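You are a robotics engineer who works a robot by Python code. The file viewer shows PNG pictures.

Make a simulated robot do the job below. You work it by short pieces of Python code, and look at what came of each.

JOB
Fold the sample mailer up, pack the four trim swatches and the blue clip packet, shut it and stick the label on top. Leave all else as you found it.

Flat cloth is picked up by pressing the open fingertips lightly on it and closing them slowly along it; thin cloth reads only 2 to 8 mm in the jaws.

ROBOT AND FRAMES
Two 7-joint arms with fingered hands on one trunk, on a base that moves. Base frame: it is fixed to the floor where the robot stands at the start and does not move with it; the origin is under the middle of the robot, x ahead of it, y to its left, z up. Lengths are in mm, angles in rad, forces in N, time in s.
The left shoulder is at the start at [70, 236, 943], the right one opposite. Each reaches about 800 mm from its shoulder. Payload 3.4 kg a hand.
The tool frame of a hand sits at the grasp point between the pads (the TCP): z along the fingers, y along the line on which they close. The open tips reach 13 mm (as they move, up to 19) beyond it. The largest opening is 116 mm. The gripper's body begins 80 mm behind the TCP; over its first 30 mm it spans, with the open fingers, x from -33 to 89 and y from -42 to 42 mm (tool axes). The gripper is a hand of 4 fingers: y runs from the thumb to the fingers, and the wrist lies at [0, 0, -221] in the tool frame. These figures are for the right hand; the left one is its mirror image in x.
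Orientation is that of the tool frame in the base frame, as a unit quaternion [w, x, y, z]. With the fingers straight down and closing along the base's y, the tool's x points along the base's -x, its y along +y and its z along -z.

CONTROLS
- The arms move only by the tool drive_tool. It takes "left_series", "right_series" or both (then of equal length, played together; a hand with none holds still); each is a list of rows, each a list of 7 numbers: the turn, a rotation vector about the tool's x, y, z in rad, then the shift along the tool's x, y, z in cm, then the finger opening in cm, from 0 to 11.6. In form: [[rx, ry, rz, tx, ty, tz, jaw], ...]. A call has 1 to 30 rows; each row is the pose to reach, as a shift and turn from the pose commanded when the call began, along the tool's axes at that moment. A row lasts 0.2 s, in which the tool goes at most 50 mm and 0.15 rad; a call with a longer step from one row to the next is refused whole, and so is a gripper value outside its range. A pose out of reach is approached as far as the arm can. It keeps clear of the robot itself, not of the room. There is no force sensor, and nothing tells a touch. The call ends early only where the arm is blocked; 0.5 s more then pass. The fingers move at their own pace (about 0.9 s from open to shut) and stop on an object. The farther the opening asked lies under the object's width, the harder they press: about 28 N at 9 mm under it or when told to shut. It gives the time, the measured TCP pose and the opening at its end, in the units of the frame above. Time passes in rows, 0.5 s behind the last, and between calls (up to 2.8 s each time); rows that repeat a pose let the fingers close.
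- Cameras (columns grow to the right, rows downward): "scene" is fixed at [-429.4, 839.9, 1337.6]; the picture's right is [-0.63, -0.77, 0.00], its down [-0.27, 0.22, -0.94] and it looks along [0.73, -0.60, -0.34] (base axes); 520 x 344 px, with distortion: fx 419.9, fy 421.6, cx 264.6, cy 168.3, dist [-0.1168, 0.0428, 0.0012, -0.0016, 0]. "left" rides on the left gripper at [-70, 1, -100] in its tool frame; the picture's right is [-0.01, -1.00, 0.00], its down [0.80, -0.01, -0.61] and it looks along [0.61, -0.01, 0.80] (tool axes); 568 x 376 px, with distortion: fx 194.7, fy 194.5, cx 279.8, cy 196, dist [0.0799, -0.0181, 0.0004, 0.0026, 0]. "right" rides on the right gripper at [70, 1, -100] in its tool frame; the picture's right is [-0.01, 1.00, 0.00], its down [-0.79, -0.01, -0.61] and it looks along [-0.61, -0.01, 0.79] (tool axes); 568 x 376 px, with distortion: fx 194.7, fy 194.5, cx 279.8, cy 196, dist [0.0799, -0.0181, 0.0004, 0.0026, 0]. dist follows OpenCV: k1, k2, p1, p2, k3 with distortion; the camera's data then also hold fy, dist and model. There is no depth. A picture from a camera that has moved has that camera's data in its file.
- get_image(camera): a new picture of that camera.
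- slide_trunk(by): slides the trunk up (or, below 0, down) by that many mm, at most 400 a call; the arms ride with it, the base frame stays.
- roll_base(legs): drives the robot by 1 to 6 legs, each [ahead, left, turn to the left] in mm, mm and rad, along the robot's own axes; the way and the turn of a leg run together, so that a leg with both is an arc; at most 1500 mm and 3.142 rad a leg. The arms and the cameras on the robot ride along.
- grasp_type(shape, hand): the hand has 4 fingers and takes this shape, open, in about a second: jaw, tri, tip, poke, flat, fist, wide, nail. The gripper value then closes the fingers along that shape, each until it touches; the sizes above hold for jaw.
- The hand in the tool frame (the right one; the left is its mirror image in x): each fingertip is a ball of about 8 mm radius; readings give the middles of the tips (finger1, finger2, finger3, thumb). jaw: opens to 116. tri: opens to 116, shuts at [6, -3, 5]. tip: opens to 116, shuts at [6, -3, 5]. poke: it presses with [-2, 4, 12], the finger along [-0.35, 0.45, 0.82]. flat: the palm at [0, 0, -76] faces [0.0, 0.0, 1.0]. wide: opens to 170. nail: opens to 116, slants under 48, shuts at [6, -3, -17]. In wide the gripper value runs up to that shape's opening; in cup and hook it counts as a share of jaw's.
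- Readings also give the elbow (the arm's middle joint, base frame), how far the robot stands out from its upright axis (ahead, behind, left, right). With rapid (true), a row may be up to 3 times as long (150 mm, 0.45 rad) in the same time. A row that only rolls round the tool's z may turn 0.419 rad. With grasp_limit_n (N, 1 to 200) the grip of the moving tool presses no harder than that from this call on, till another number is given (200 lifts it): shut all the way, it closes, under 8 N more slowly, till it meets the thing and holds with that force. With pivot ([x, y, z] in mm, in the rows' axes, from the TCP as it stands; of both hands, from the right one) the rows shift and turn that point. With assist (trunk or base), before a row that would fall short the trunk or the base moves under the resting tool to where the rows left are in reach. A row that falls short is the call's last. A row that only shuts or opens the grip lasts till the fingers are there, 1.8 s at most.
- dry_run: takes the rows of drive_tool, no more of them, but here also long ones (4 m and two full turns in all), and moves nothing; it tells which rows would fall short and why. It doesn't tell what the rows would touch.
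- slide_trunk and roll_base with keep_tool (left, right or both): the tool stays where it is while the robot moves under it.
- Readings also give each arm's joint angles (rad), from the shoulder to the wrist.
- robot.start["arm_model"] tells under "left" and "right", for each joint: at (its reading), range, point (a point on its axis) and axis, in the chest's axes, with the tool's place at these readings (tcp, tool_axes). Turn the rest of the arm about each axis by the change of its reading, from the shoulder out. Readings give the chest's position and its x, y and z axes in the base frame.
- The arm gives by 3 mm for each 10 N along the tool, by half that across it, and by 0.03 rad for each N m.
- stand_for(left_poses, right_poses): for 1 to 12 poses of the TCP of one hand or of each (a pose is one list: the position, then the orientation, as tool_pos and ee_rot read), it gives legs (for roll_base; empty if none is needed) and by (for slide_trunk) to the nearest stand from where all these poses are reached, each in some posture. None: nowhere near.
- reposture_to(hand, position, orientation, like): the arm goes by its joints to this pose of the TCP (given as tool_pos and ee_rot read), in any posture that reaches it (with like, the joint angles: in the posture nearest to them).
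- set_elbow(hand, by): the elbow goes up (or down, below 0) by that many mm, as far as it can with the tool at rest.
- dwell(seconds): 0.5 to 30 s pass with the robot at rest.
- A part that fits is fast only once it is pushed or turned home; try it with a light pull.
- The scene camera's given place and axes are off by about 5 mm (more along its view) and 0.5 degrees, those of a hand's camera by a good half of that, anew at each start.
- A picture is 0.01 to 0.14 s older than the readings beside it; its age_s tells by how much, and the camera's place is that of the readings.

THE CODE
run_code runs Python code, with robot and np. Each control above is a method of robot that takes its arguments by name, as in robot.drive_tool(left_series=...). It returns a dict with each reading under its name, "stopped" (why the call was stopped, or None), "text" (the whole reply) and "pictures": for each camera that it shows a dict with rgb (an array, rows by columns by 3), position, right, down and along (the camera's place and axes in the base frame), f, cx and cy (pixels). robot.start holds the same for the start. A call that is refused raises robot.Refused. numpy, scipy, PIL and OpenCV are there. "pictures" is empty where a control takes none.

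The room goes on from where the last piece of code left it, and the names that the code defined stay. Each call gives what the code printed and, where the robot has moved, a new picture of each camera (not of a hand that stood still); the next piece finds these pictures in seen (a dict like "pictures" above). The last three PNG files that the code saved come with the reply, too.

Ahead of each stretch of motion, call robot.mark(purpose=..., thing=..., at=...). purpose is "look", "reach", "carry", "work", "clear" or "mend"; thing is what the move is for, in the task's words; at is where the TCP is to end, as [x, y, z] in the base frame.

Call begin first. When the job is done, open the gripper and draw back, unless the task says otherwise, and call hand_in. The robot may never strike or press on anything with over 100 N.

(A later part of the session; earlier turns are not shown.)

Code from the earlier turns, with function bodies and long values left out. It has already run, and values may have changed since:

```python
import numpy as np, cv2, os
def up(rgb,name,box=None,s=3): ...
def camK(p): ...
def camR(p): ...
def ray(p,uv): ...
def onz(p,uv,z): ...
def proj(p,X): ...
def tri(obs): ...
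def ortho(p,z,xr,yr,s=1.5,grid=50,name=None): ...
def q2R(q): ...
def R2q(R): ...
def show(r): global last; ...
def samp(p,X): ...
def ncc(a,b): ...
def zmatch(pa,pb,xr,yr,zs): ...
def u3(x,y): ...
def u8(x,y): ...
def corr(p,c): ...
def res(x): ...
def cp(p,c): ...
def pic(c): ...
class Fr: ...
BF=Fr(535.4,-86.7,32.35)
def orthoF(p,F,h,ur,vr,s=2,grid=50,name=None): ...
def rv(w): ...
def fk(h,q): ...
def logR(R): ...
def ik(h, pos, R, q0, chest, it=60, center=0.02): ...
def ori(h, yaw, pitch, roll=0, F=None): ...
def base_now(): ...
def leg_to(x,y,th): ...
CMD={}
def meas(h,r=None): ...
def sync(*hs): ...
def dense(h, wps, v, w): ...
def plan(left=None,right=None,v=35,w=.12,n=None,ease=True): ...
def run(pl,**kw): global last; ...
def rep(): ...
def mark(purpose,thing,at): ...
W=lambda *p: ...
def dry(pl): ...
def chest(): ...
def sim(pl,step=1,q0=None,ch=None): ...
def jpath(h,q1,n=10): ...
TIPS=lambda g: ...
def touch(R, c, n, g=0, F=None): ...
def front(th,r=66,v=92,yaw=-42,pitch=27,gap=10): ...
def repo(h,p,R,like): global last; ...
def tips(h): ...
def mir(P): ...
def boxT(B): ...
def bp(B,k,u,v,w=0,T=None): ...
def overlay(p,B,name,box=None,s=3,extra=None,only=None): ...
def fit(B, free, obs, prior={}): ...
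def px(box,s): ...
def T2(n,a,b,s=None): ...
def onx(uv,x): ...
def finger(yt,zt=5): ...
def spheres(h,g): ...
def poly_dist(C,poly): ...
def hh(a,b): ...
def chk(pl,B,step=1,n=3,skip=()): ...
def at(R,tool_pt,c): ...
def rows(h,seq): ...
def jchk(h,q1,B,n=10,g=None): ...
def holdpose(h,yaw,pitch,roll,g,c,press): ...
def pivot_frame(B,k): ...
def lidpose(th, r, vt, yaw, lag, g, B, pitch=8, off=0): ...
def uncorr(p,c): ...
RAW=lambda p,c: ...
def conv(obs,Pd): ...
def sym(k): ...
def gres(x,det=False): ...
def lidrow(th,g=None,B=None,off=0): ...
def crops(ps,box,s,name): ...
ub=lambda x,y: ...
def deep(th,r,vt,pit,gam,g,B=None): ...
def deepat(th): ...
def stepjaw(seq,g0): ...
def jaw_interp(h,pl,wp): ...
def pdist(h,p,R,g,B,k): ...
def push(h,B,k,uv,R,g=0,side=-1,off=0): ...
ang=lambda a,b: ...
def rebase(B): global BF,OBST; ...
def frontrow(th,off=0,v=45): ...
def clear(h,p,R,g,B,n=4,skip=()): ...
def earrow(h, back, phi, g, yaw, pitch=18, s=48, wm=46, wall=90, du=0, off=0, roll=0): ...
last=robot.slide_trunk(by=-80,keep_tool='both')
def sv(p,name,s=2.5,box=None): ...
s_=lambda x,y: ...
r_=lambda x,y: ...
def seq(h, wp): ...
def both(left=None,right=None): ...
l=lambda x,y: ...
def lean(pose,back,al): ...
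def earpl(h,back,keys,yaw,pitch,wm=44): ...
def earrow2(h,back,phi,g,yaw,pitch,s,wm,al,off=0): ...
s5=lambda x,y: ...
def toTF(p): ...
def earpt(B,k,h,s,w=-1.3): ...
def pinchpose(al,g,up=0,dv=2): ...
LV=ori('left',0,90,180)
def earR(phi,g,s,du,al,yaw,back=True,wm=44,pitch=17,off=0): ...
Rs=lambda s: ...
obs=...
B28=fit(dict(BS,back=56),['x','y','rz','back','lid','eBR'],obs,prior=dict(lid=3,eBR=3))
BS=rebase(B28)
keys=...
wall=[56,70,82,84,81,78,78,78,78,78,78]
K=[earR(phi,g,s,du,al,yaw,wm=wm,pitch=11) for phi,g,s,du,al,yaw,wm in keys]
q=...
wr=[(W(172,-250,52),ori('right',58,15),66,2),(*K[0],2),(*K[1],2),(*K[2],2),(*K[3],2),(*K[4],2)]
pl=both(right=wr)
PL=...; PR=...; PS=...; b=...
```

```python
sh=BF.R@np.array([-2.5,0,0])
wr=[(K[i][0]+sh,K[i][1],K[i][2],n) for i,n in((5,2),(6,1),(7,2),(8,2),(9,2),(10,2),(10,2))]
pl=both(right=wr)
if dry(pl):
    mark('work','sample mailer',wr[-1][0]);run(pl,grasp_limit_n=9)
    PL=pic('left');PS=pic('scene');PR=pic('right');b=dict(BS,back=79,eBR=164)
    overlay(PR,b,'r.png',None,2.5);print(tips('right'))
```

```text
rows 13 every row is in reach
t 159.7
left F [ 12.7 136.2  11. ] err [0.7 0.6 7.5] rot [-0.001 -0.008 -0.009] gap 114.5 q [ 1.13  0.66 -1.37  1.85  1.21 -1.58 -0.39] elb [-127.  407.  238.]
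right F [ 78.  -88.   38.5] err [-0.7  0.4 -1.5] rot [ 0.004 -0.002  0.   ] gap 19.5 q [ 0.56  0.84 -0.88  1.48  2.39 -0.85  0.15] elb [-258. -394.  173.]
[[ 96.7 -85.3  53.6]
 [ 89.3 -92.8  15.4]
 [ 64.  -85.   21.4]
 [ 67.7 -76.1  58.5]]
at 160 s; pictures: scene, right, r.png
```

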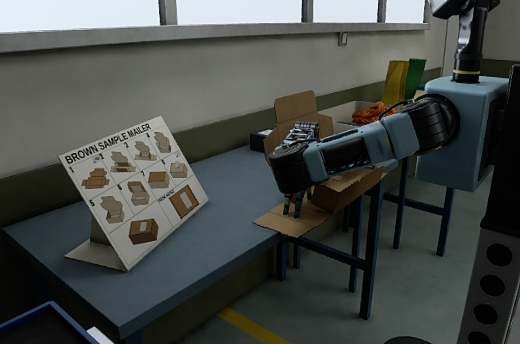

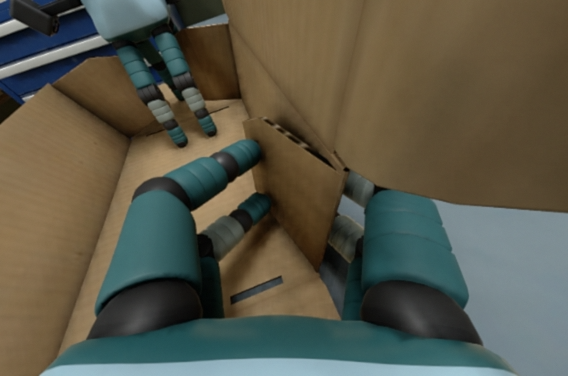

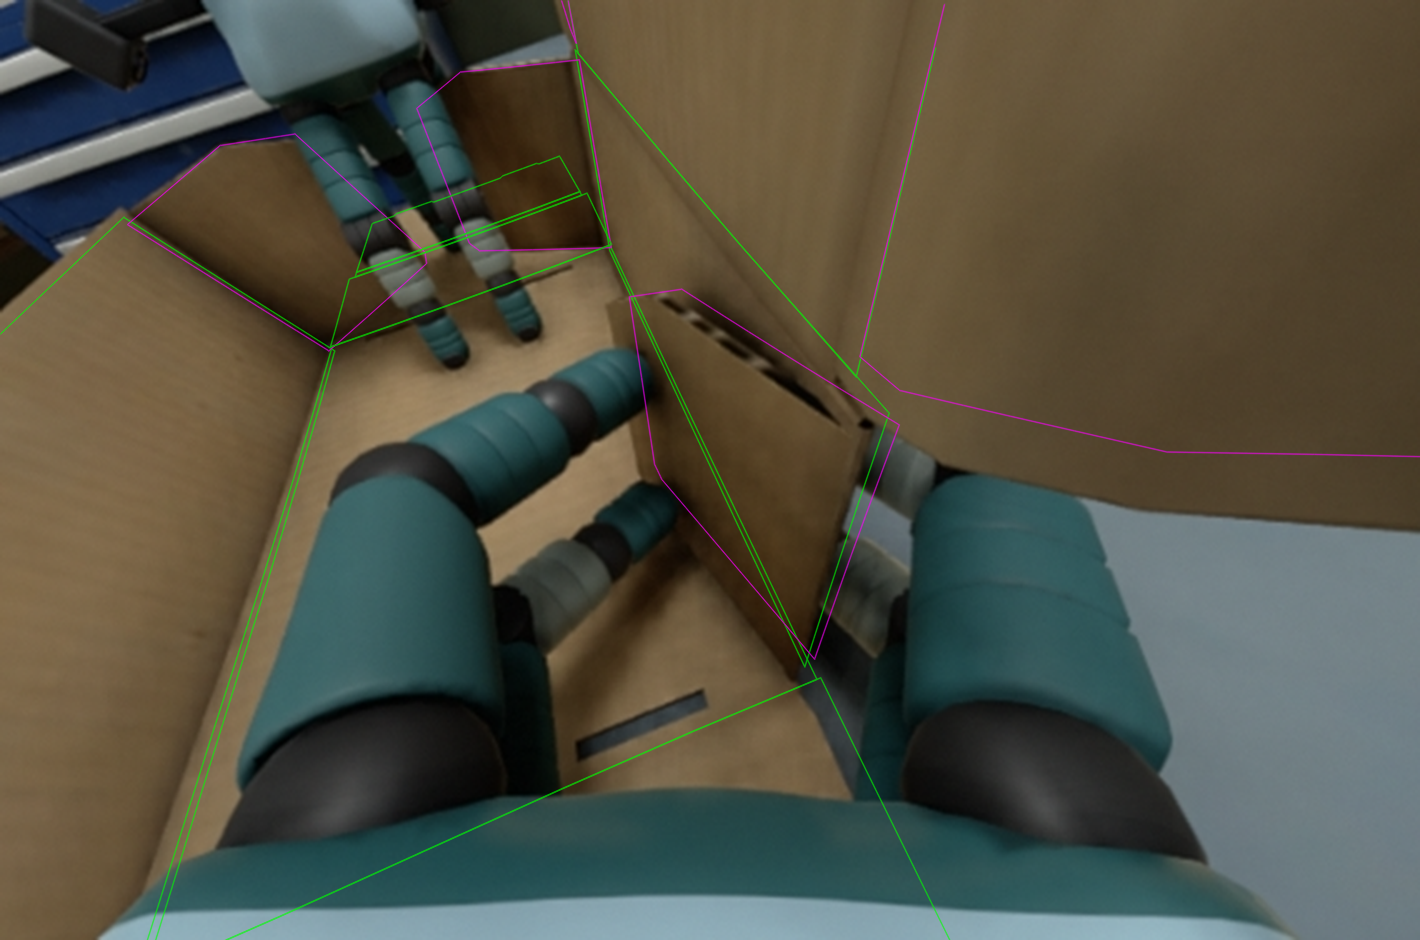

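```python
overlay(PL,b,'l.png',(200,0,360,376),4);overlay(PR,b,'r.png',(20,0,270,170),5.5)
sv(PL,'l2.png',6,(200,130,360,320))
```

```text
at 160 s; pictures: l.png, r.png, l2.png
```

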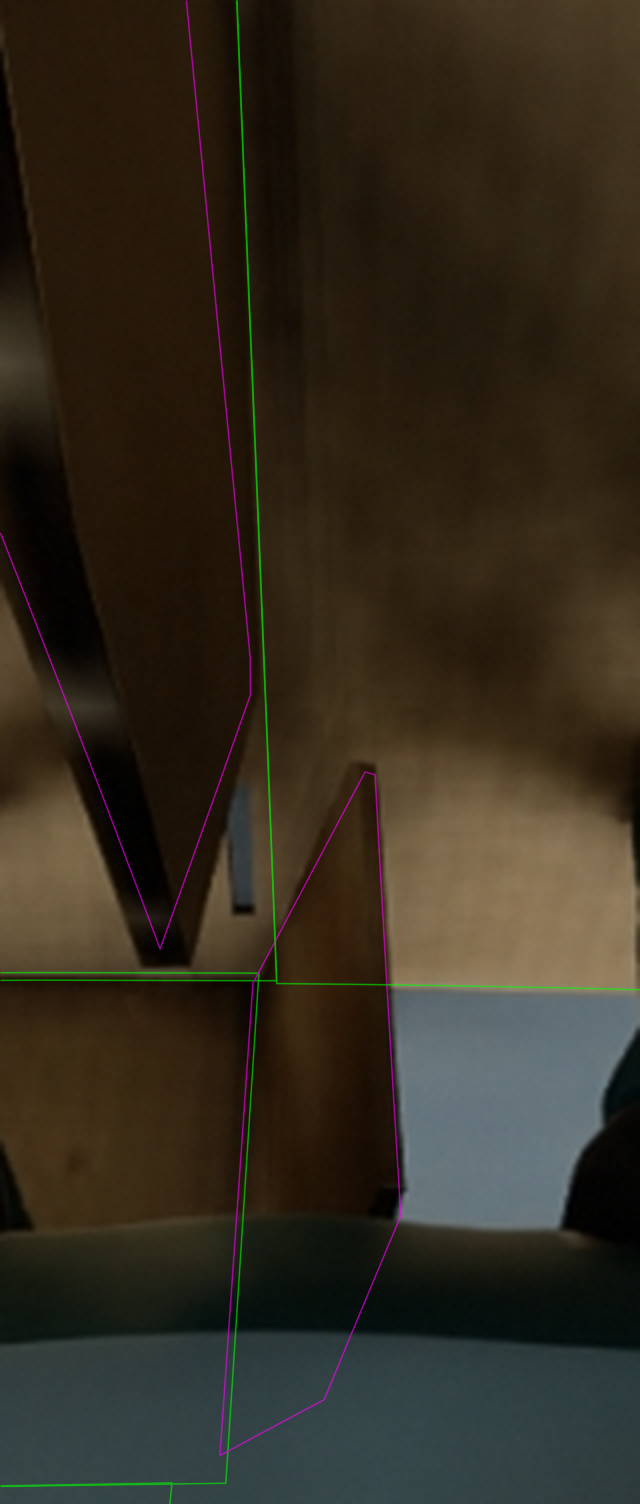

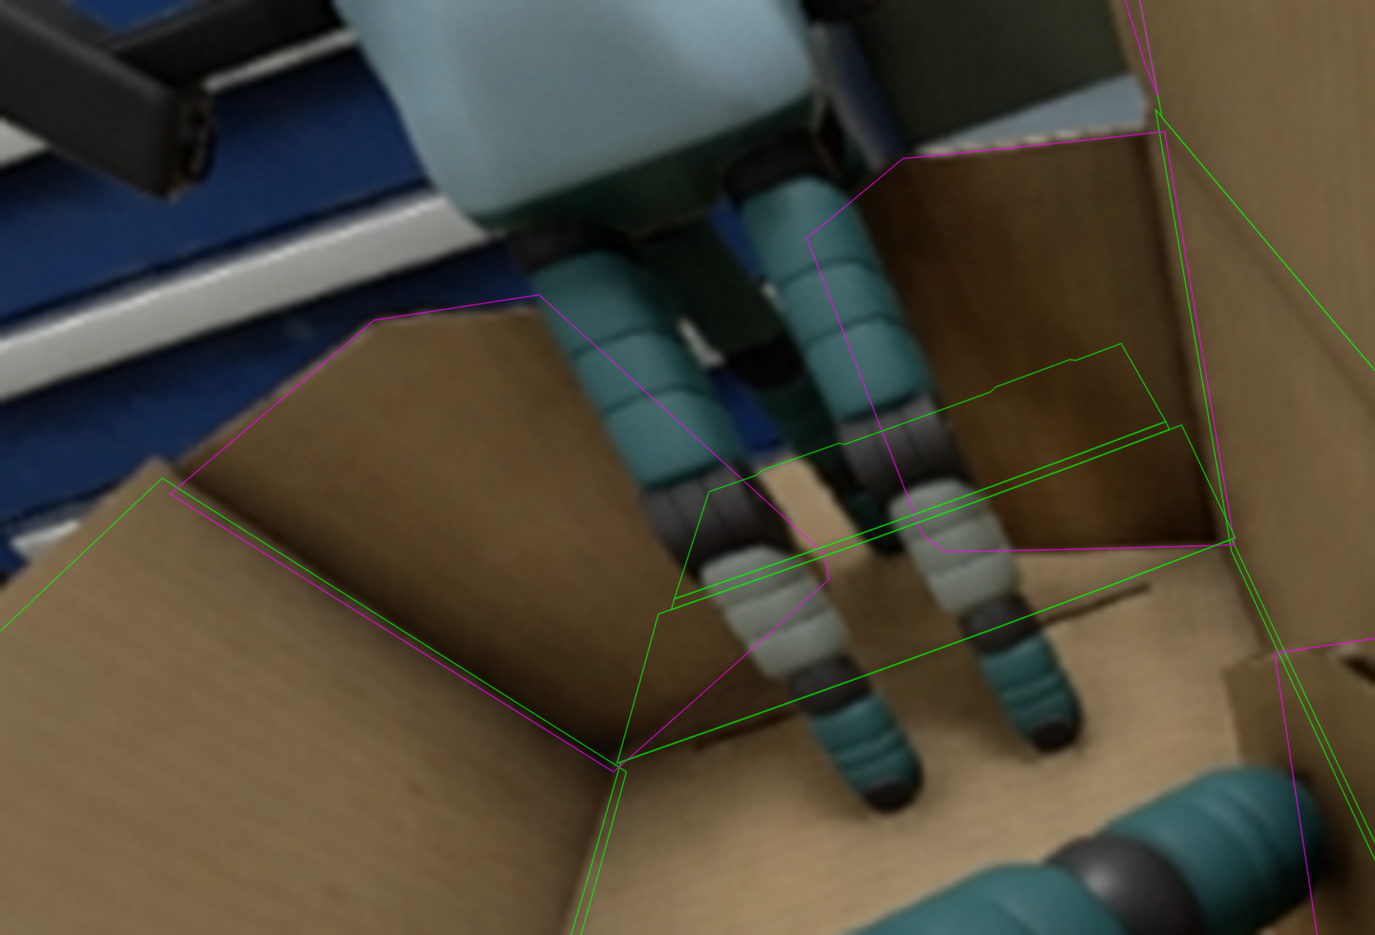

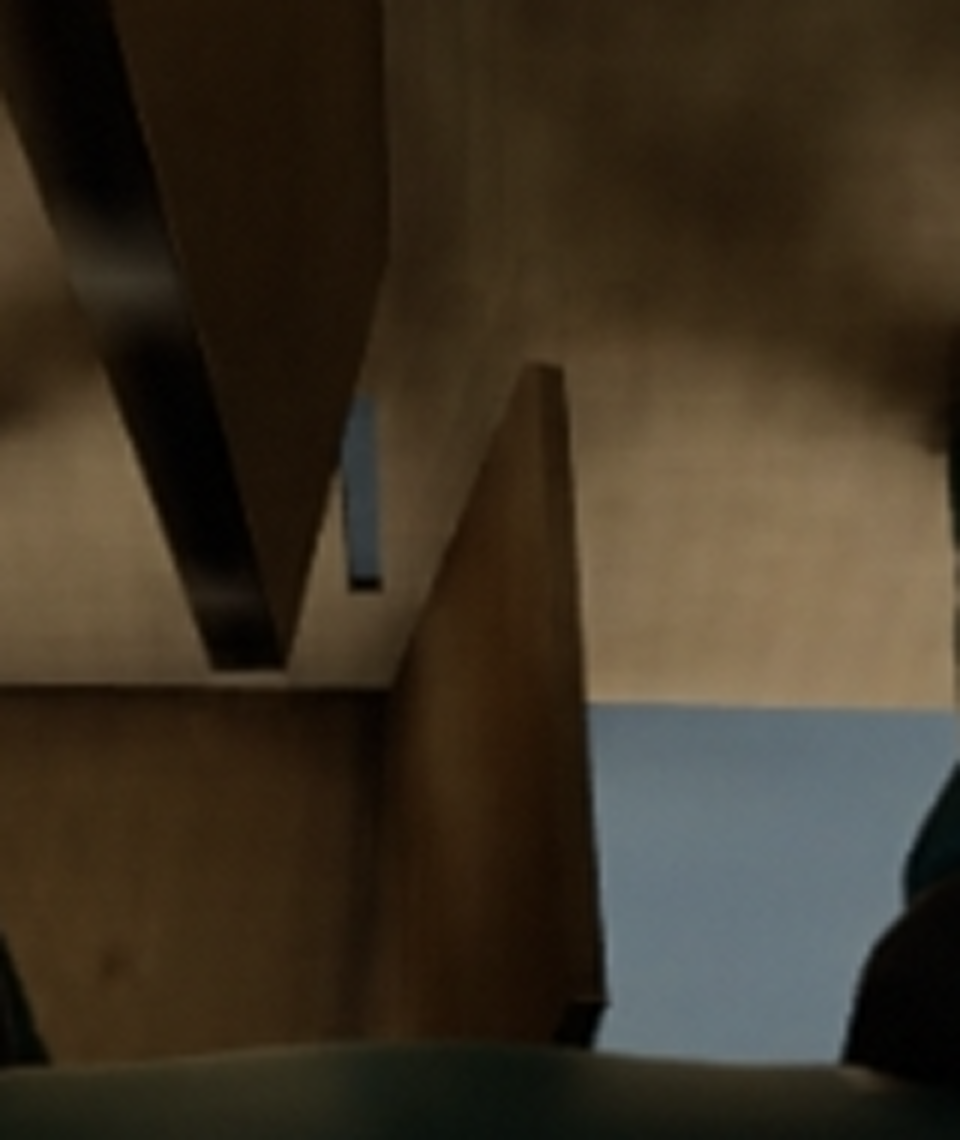

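```python
sv(PR,'r.png',5,(300,60,568,260));overlay(PS,dict(BS,back=80,eBR=164),'s.png',(240,70,400,250),6)
obs=[(PR,('base',27,-124.5,0),r_(577,750)),(PR,('base',60,-124.5,0),r_(704,698)),(PR,('eBR',84,-127,-2.6),r_(793,678)),(PR,('back',162,-127,-1.3),r_(864,424)),(PR,('lid',165,-119,0),r_(838,380)),(PR,('dustR',185,-155,0),r_(1140,510)),
(PR,('base',82,127,0),r_(605,245)),(PR,('base',-82,127,0),r_(329,346)),(PR,('front',-163,127,0),r_(121,208)),(PR,('eBR',146,-205,-2.6),r_(609,302))]
B29=fit(dict(BS,back=80,eBR=164),['x','y','rz','back','lid','dustR','eBR','front'],obs,prior=dict(lid=2))
overlay(PR,B29,'r2.png',None,2.5)
```

```text
{'x': -3.3, 'y': 0.2, 'rz': -0.9, 'back': 77.9, 'lid': 5.7, 'dustR': 5.7, 'eBR': 164.2, 'front': 73.7} res [0.8 0.3 2.  7.6 3.8 1.4 1.7 1.2 2.3 1.2]
at 160 s; pictures: r.png, s.png, r2.png
```

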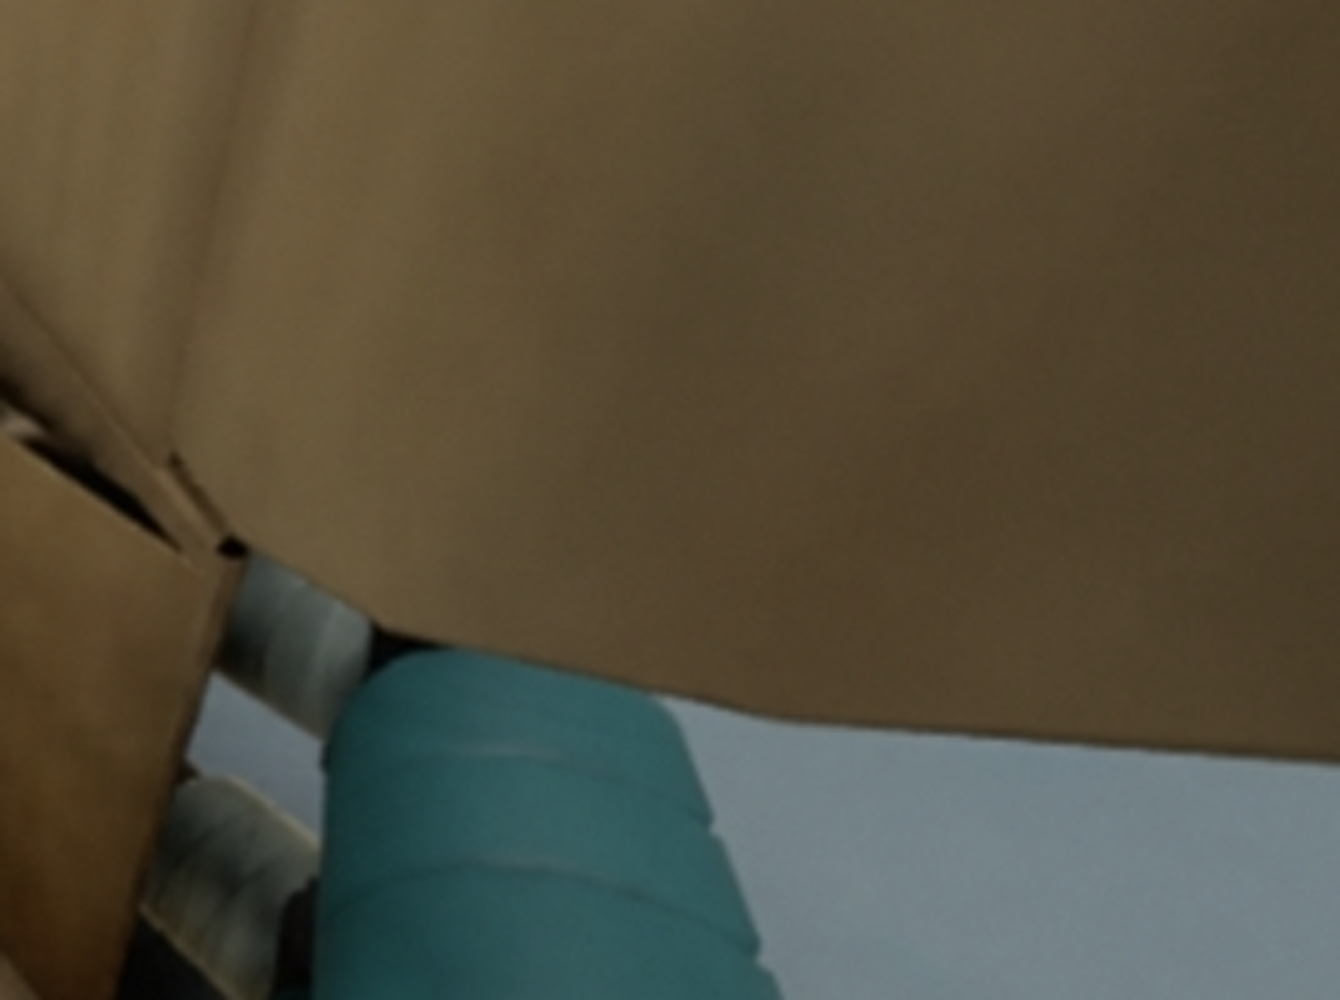

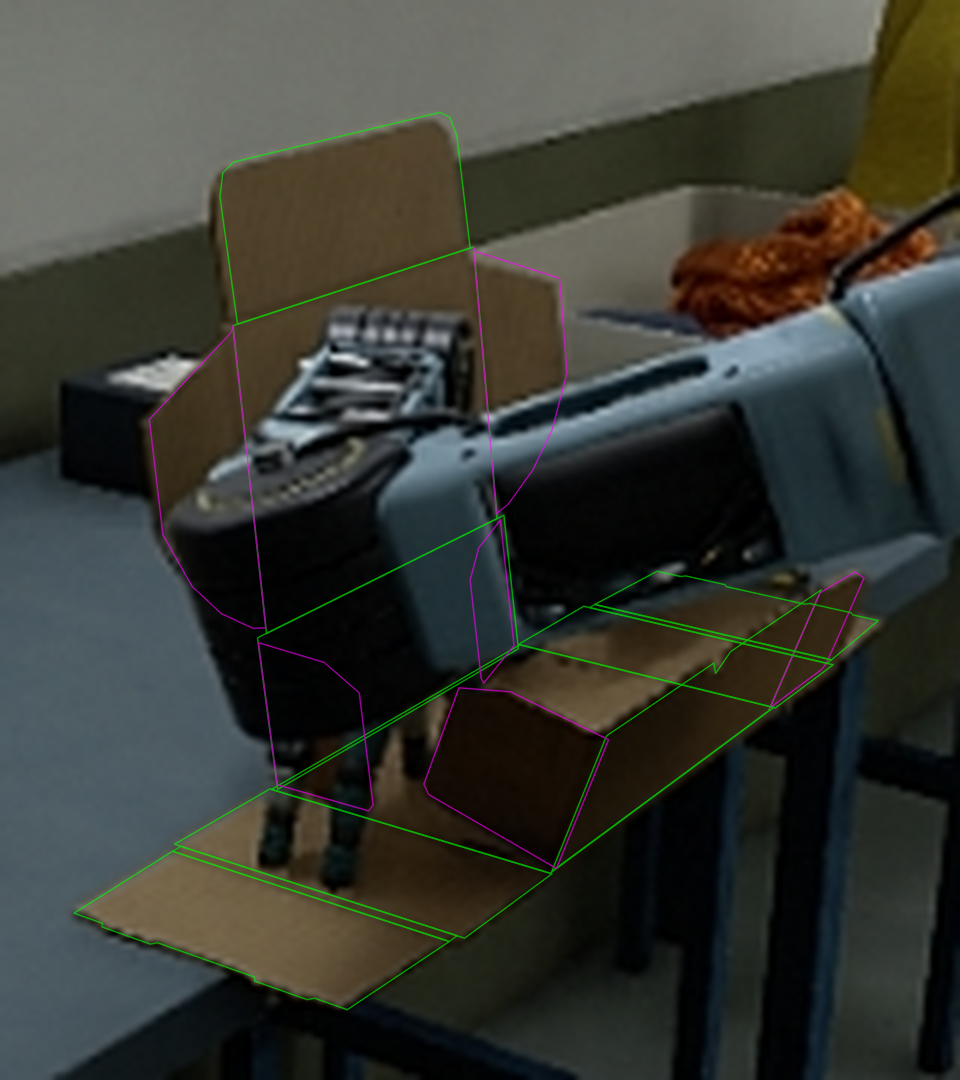

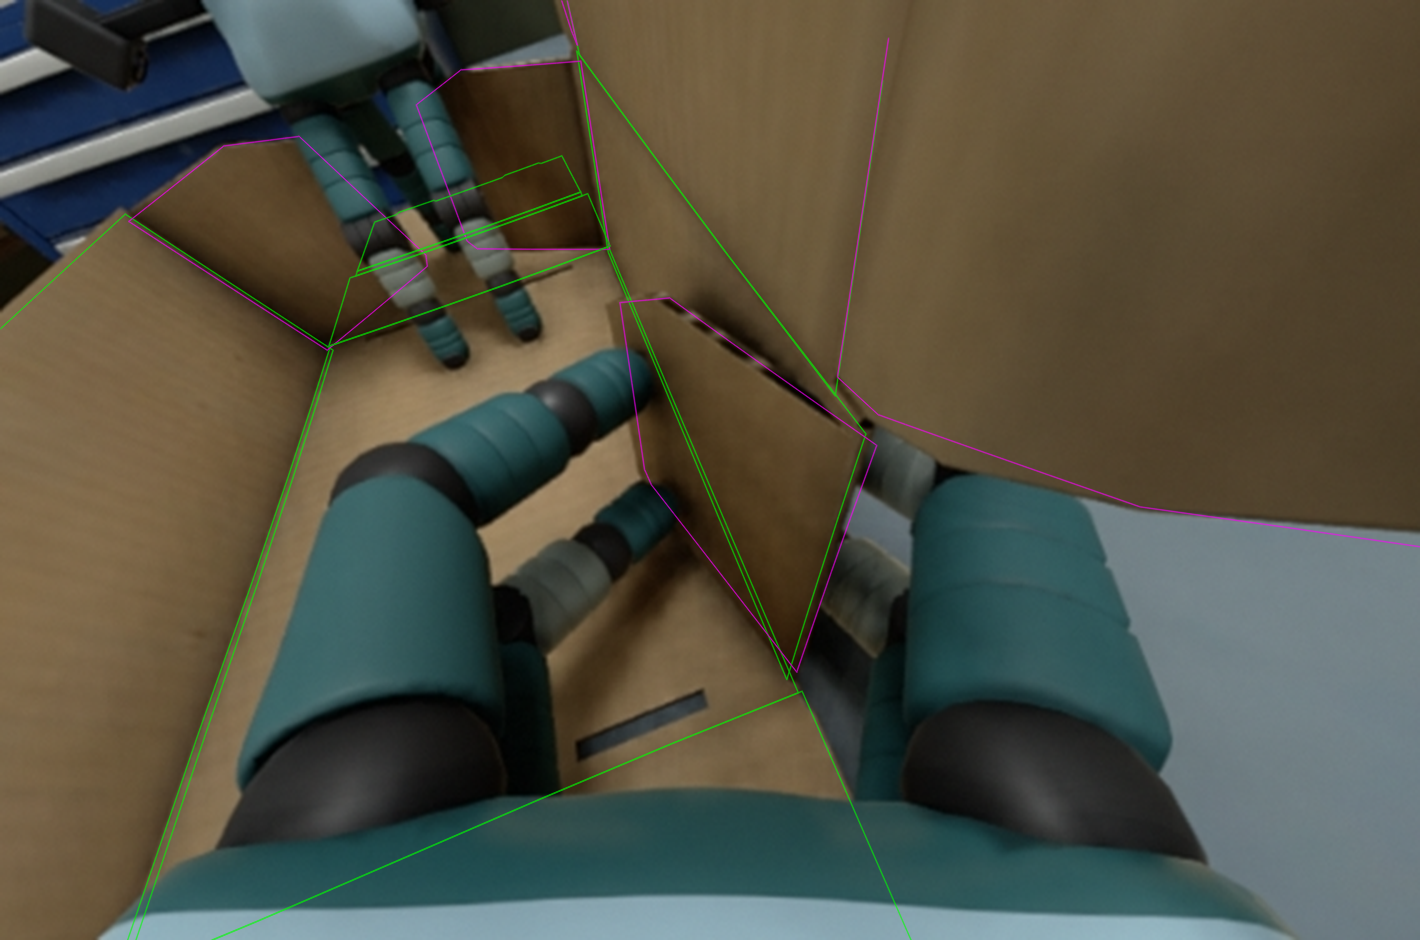

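```python
pl=both(left=[(W(12,136,20),LV,116,1),(W(2,122,40),LV,100,2),(W(-1,114,40),LV,0,1),(W(-1,114,40),LV,0,5)])
mark('reach','sample mailer',pl['left'][-1][0]);run(pl,grasp_limit_n=10)
PL=pic('left');PS=pic('scene');PR=pic('right');b=dict(BS,back=80,eBR=164,eBL=102,eFL=102)
overlay(PL,b,'l.png',(150,60,420,340),4);overlay(PR,b,'r.png',(20,0,270,170),5.5);print(tips('left'))
```

```text
t 163.6
left F [ -2.1 113.2  41.8] err [-1.1 -0.8  1.8] rot [-0.001 -0.008  0.   ] gap 41.4 q [ 1.17  0.62 -1.34  1.9   1.25 -1.66 -0.29] elb [-120.  398.  244.]
right F [ 78.6 -87.5  39.8] err [-0.1  1.  -0.2] rot [ 0.004  0.    -0.002] gap 19.1 q [ 0.56  0.84 -0.88  1.48  2.39 -0.85  0.15] elb [-259. -395.  173.]
[[-20.9  78.2  37.1]
 [ 17.4  87.9  37.2]
 [ 16.6 143.4  37.4]
 [-21.1 140.7  37. ]]
at 164 s; pictures: scene, left, l.png, r.png
```

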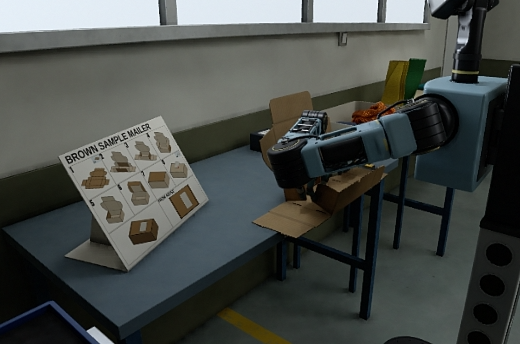

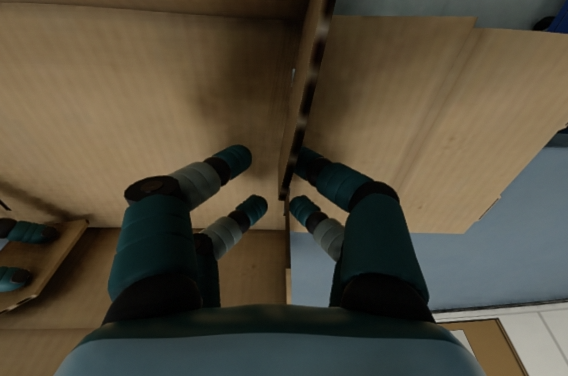

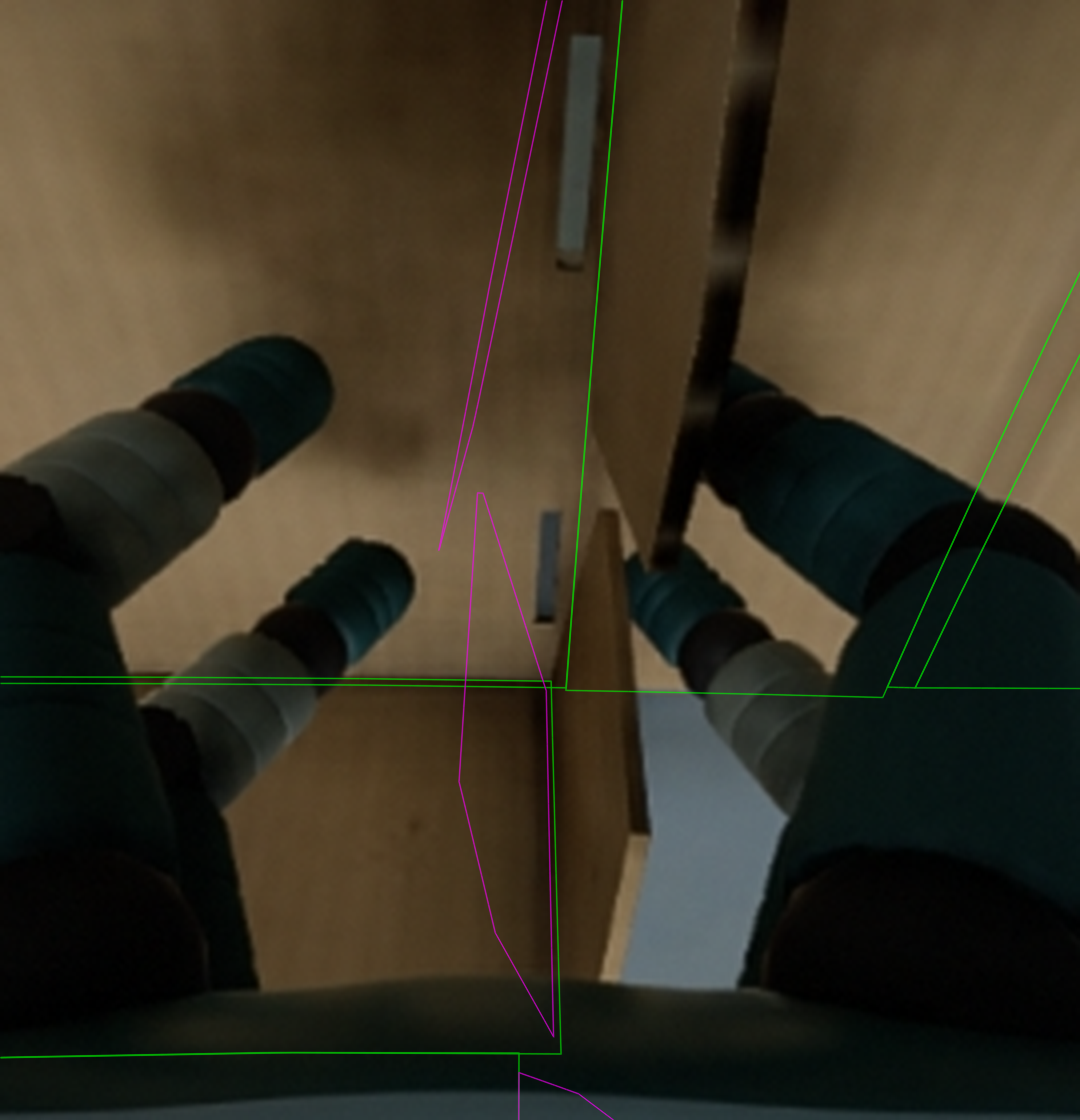

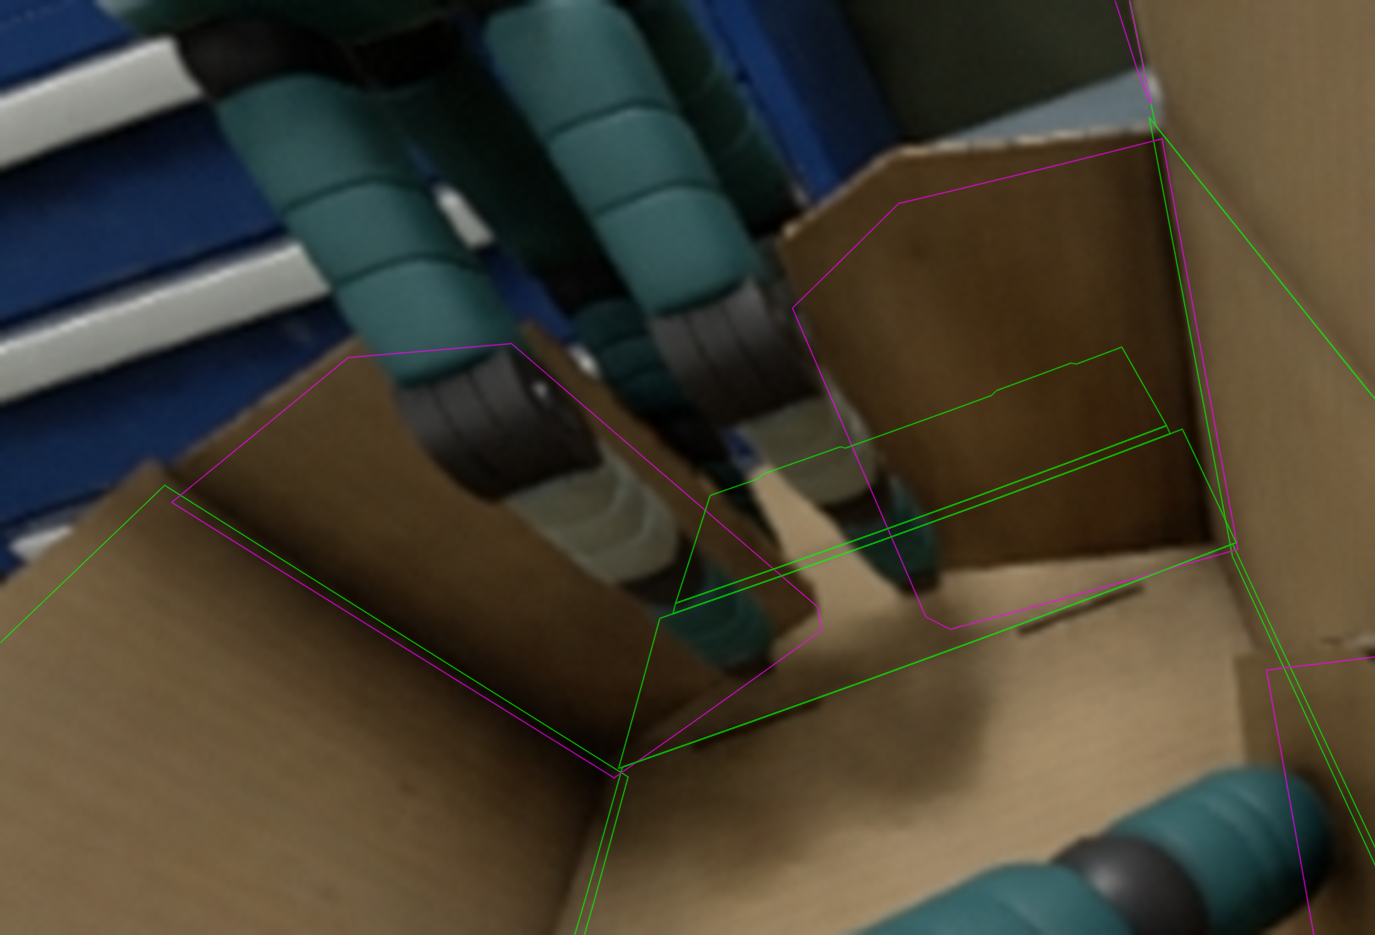

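```python
r=robot.get_image(camera='left');print(r['text'][:900])
PL=cp(r['pictures']['left'],'left');overlay(PL,b,'l.png',(150,60,420,340),4)
```

```text
taken
at 165 s; pictures: l.png
```

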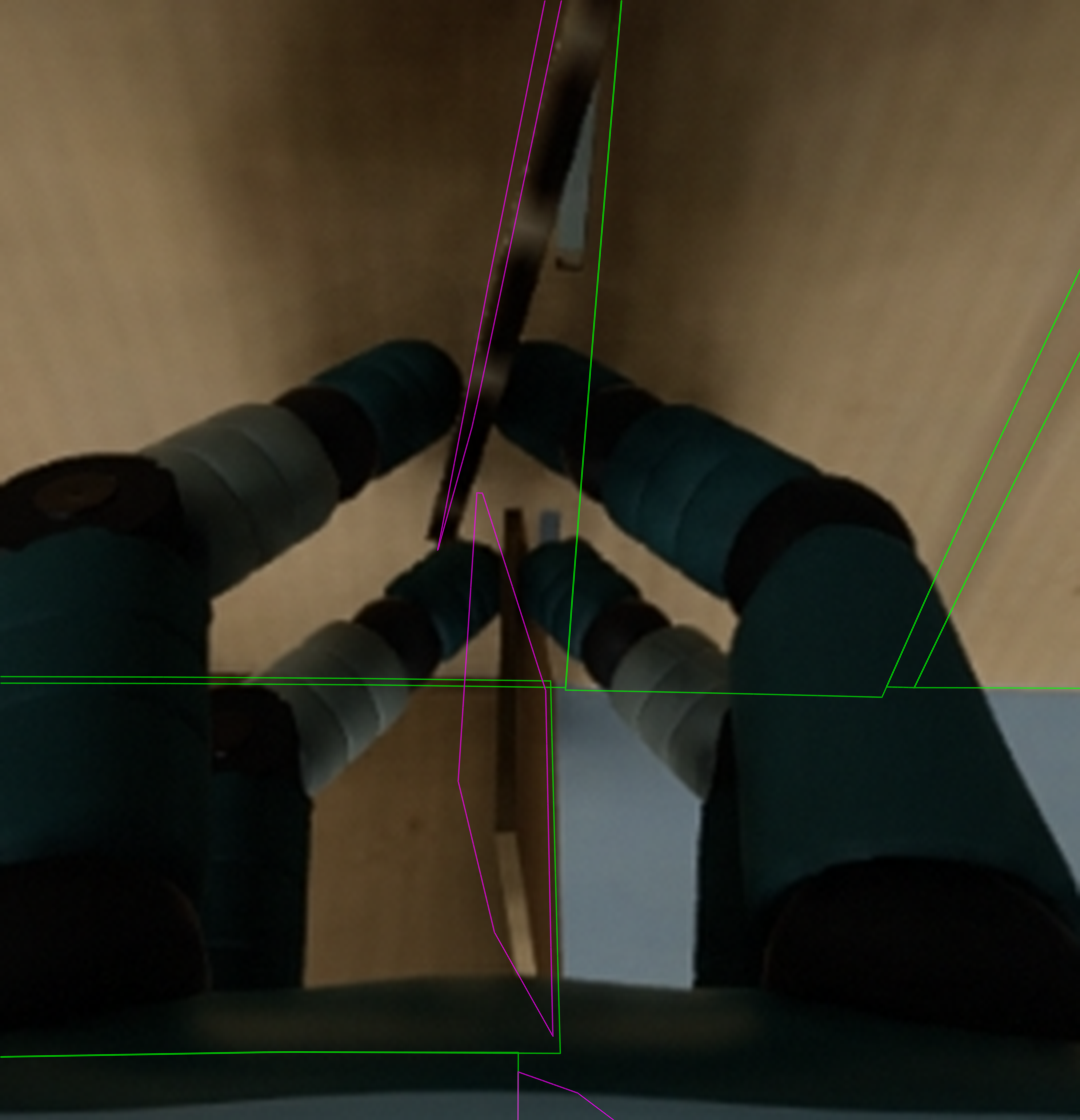

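```python
pr,Rr=CMD['right']
pl=both(left=[(W(-1,114,40),LV,0,1),(W(2,114,16),LV,0,4),(W(2,114,6),LV,0,2)],right=[(pr,Rr,52,1),(pr+BF.R@[-3,-2,3],Rr,52,4)])
mark('work','sample mailer',pl['left'][-1][0]);run(pl)
PL=pic('left');PS=pic('scene');PR=pic('right');b=dict(BS,back=90,front=90,eBR=145,eBL=100,eFL=102,dustR=-10)
overlay(PL,b,'l.png',None,2.5);overlay(PR,b,'r.png',None,2.5);overlay(PS,b,'s.png',(240,70,400,250),6);print(tips('left'))
```

```text
t 167.7
left F [  1.5 111.4  16.3] err [-0.5 -2.6 10.3] rot [-0.006 -0.017 -0.002] gap 0.0 q [ 1.13  0.61 -1.36  1.86  1.2  -1.61 -0.32] elb [-121.  397.  232.]
right F [ 75.2 -90.6  41.8] err [-0.5 -0.1 -1.2] rot [ 0.005 -0.002 -0.002] gap 50.9 q [ 0.55  0.85 -0.87  1.5   2.39 -0.85  0.15] elb [-260. -396.  173.]
[[-17.4  98.6  11.6]
 [ 20.8 105.5  11.8]
 [ 20.4 119.7  12.1]
 [-15.2 111.8  12.9]]
at 168 s; pictures: scene, right, left, l.png, r.png, s.png
```

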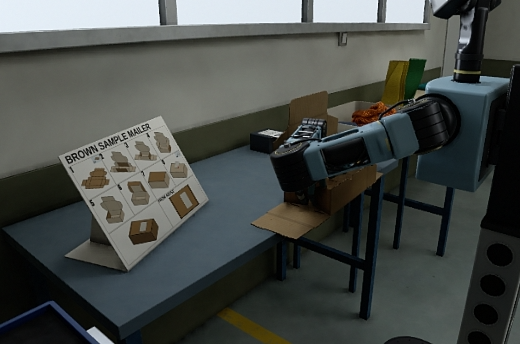

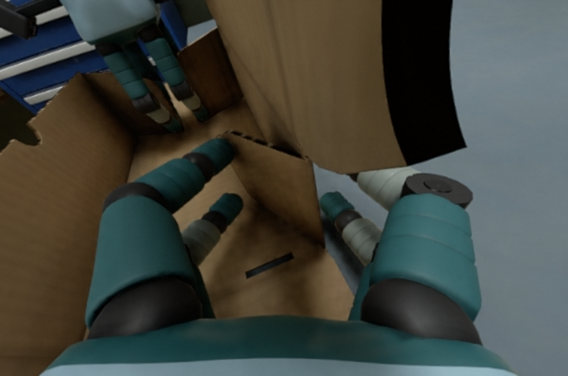

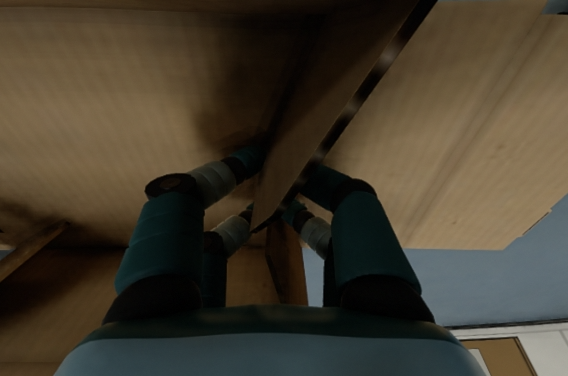

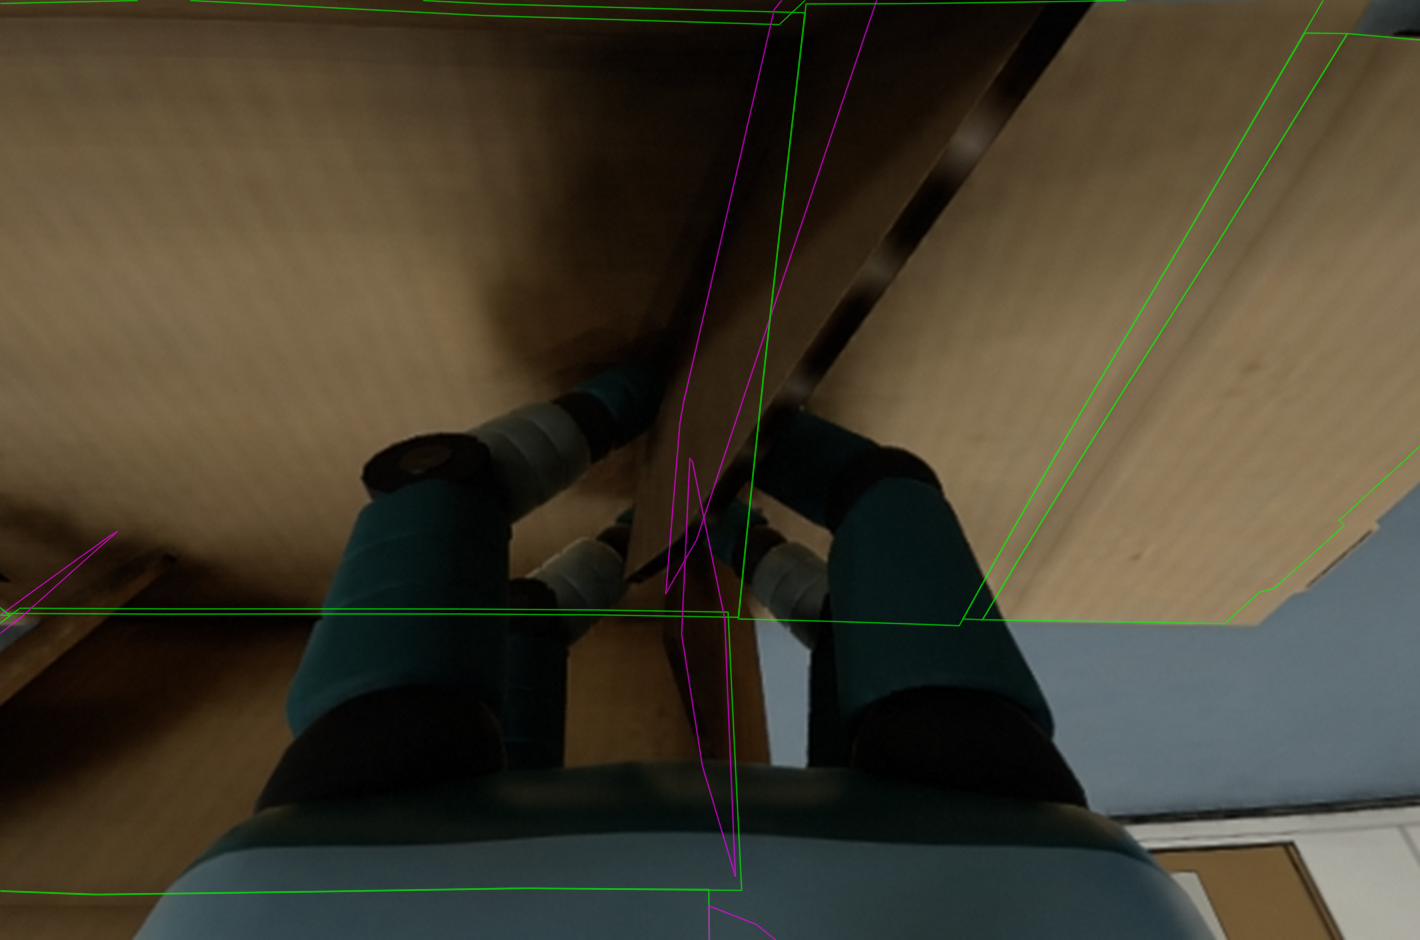

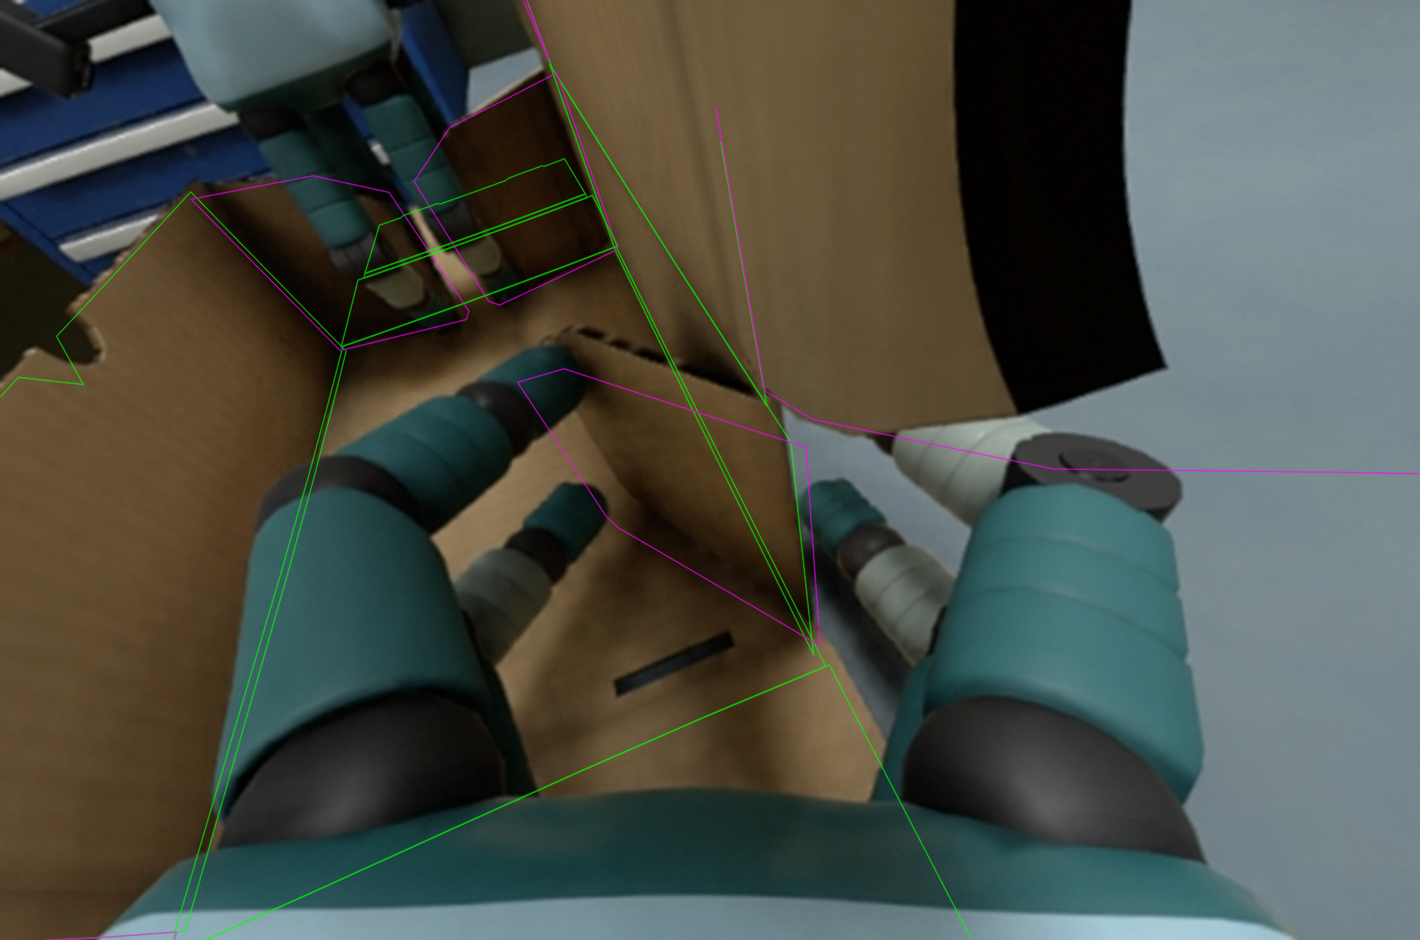

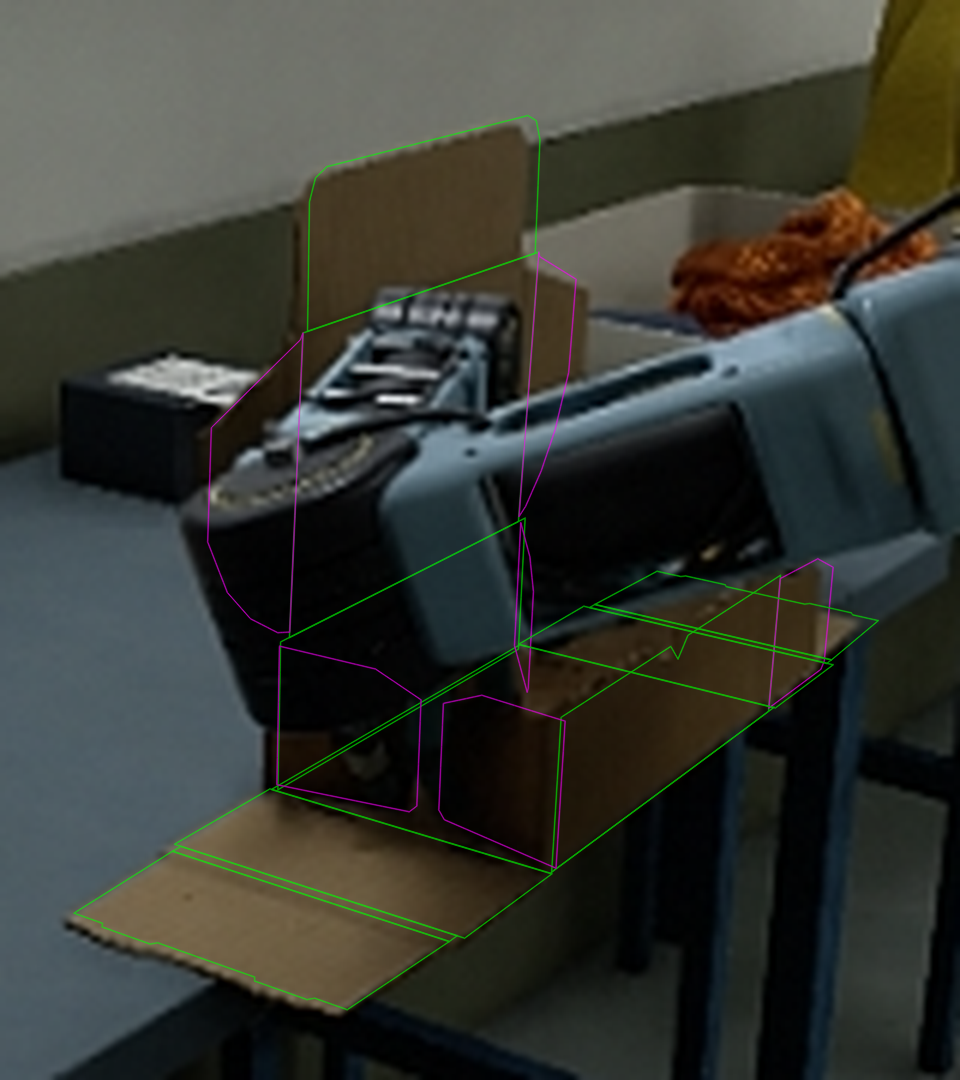

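```python
s6=lambda x,y:np.array([240+(x+.5)/6-.5,70+(y+.5)/6-.5])
obs=[(PR,('base',27,-124.5,0),r_(616,688)),(PR,('base',60,-124.5,0),r_(731,638)),(PR,('back',162,-127,-1.3),r_(780,402)),(PR,('front',-153,0,0),r_(101,360)),(PR,('front',-163,127,0),r_(198,182)),(PR,('front',-163,-10,0),r_(36,350)),(PR,('back',164,127,0),r_(549,66)),
(PL,('inL',76,302,0),r_(1256,626)),(PL,('inL',27,302,0),r_(1379,526)),(PL,('sideL',83,131,0),r_(757,620)),
(PS,('inL',76,302,0),s6(65,922)),(PS,('inL',-76,302,0),s6(342,1012)),(PS,('tuck',400,108,0),s6(303,184)),(PS,('tuck',400,-108,0),s6(524,126)),(PS,('dustR',293,-194,0),s6(588,290)),(PS,('lid',324,-119,0),s6(526,262)),(PS,('dustL',293,194,0),s6(196,434))]
B30=fit(dict(BS,back=90,front=90,y=10,eBR=150,eBL=110,eFL=112),['x','y','rz','back','lid','front','dustR','dustL'],obs,prior=dict(lid=4))
BS=rebase(B30);print(toTF(BF.o));rep()
overlay(PR,BS,'r.png',None,2.5);overlay(PS,BS,'s.png',(240,70,400,250),6)
```

```text
{'x': 1.4, 'y': 9.3, 'rz': 0.3, 'back': 90.5, 'lid': 1.1, 'front': 89.7, 'dustR': 1.7, 'dustL': -0.9} res [0.9 0.8 0.2 2.  0.8 2.4 2.6 0.9 2.4 2.4 0.8 1.1 1.1 0.9 0.8 1.3 0.5]
frame [403.  -94.8 802. ] 13.8
[  32.2 -102.9    0. ]
t 167.7
left F [  0.6 102.1  16.3] err [-0.5 -2.6 10.3] rot [-0.006 -0.017 -0.002] gap 0.0 q [ 1.13  0.61 -1.36  1.86  1.2  -1.61 -0.32] elb [-120.  388.  232.]
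right F [  73.3 -100.2   41.8] err [-0.5 -0.1 -1.2] rot [ 0.005 -0.002 -0.002] gap 50.9 q [ 0.55  0.85 -0.87  1.5   2.39 -0.85  0.15] elb [-264. -404.  173.]
at 168 s; pictures: r.png, s.png
```

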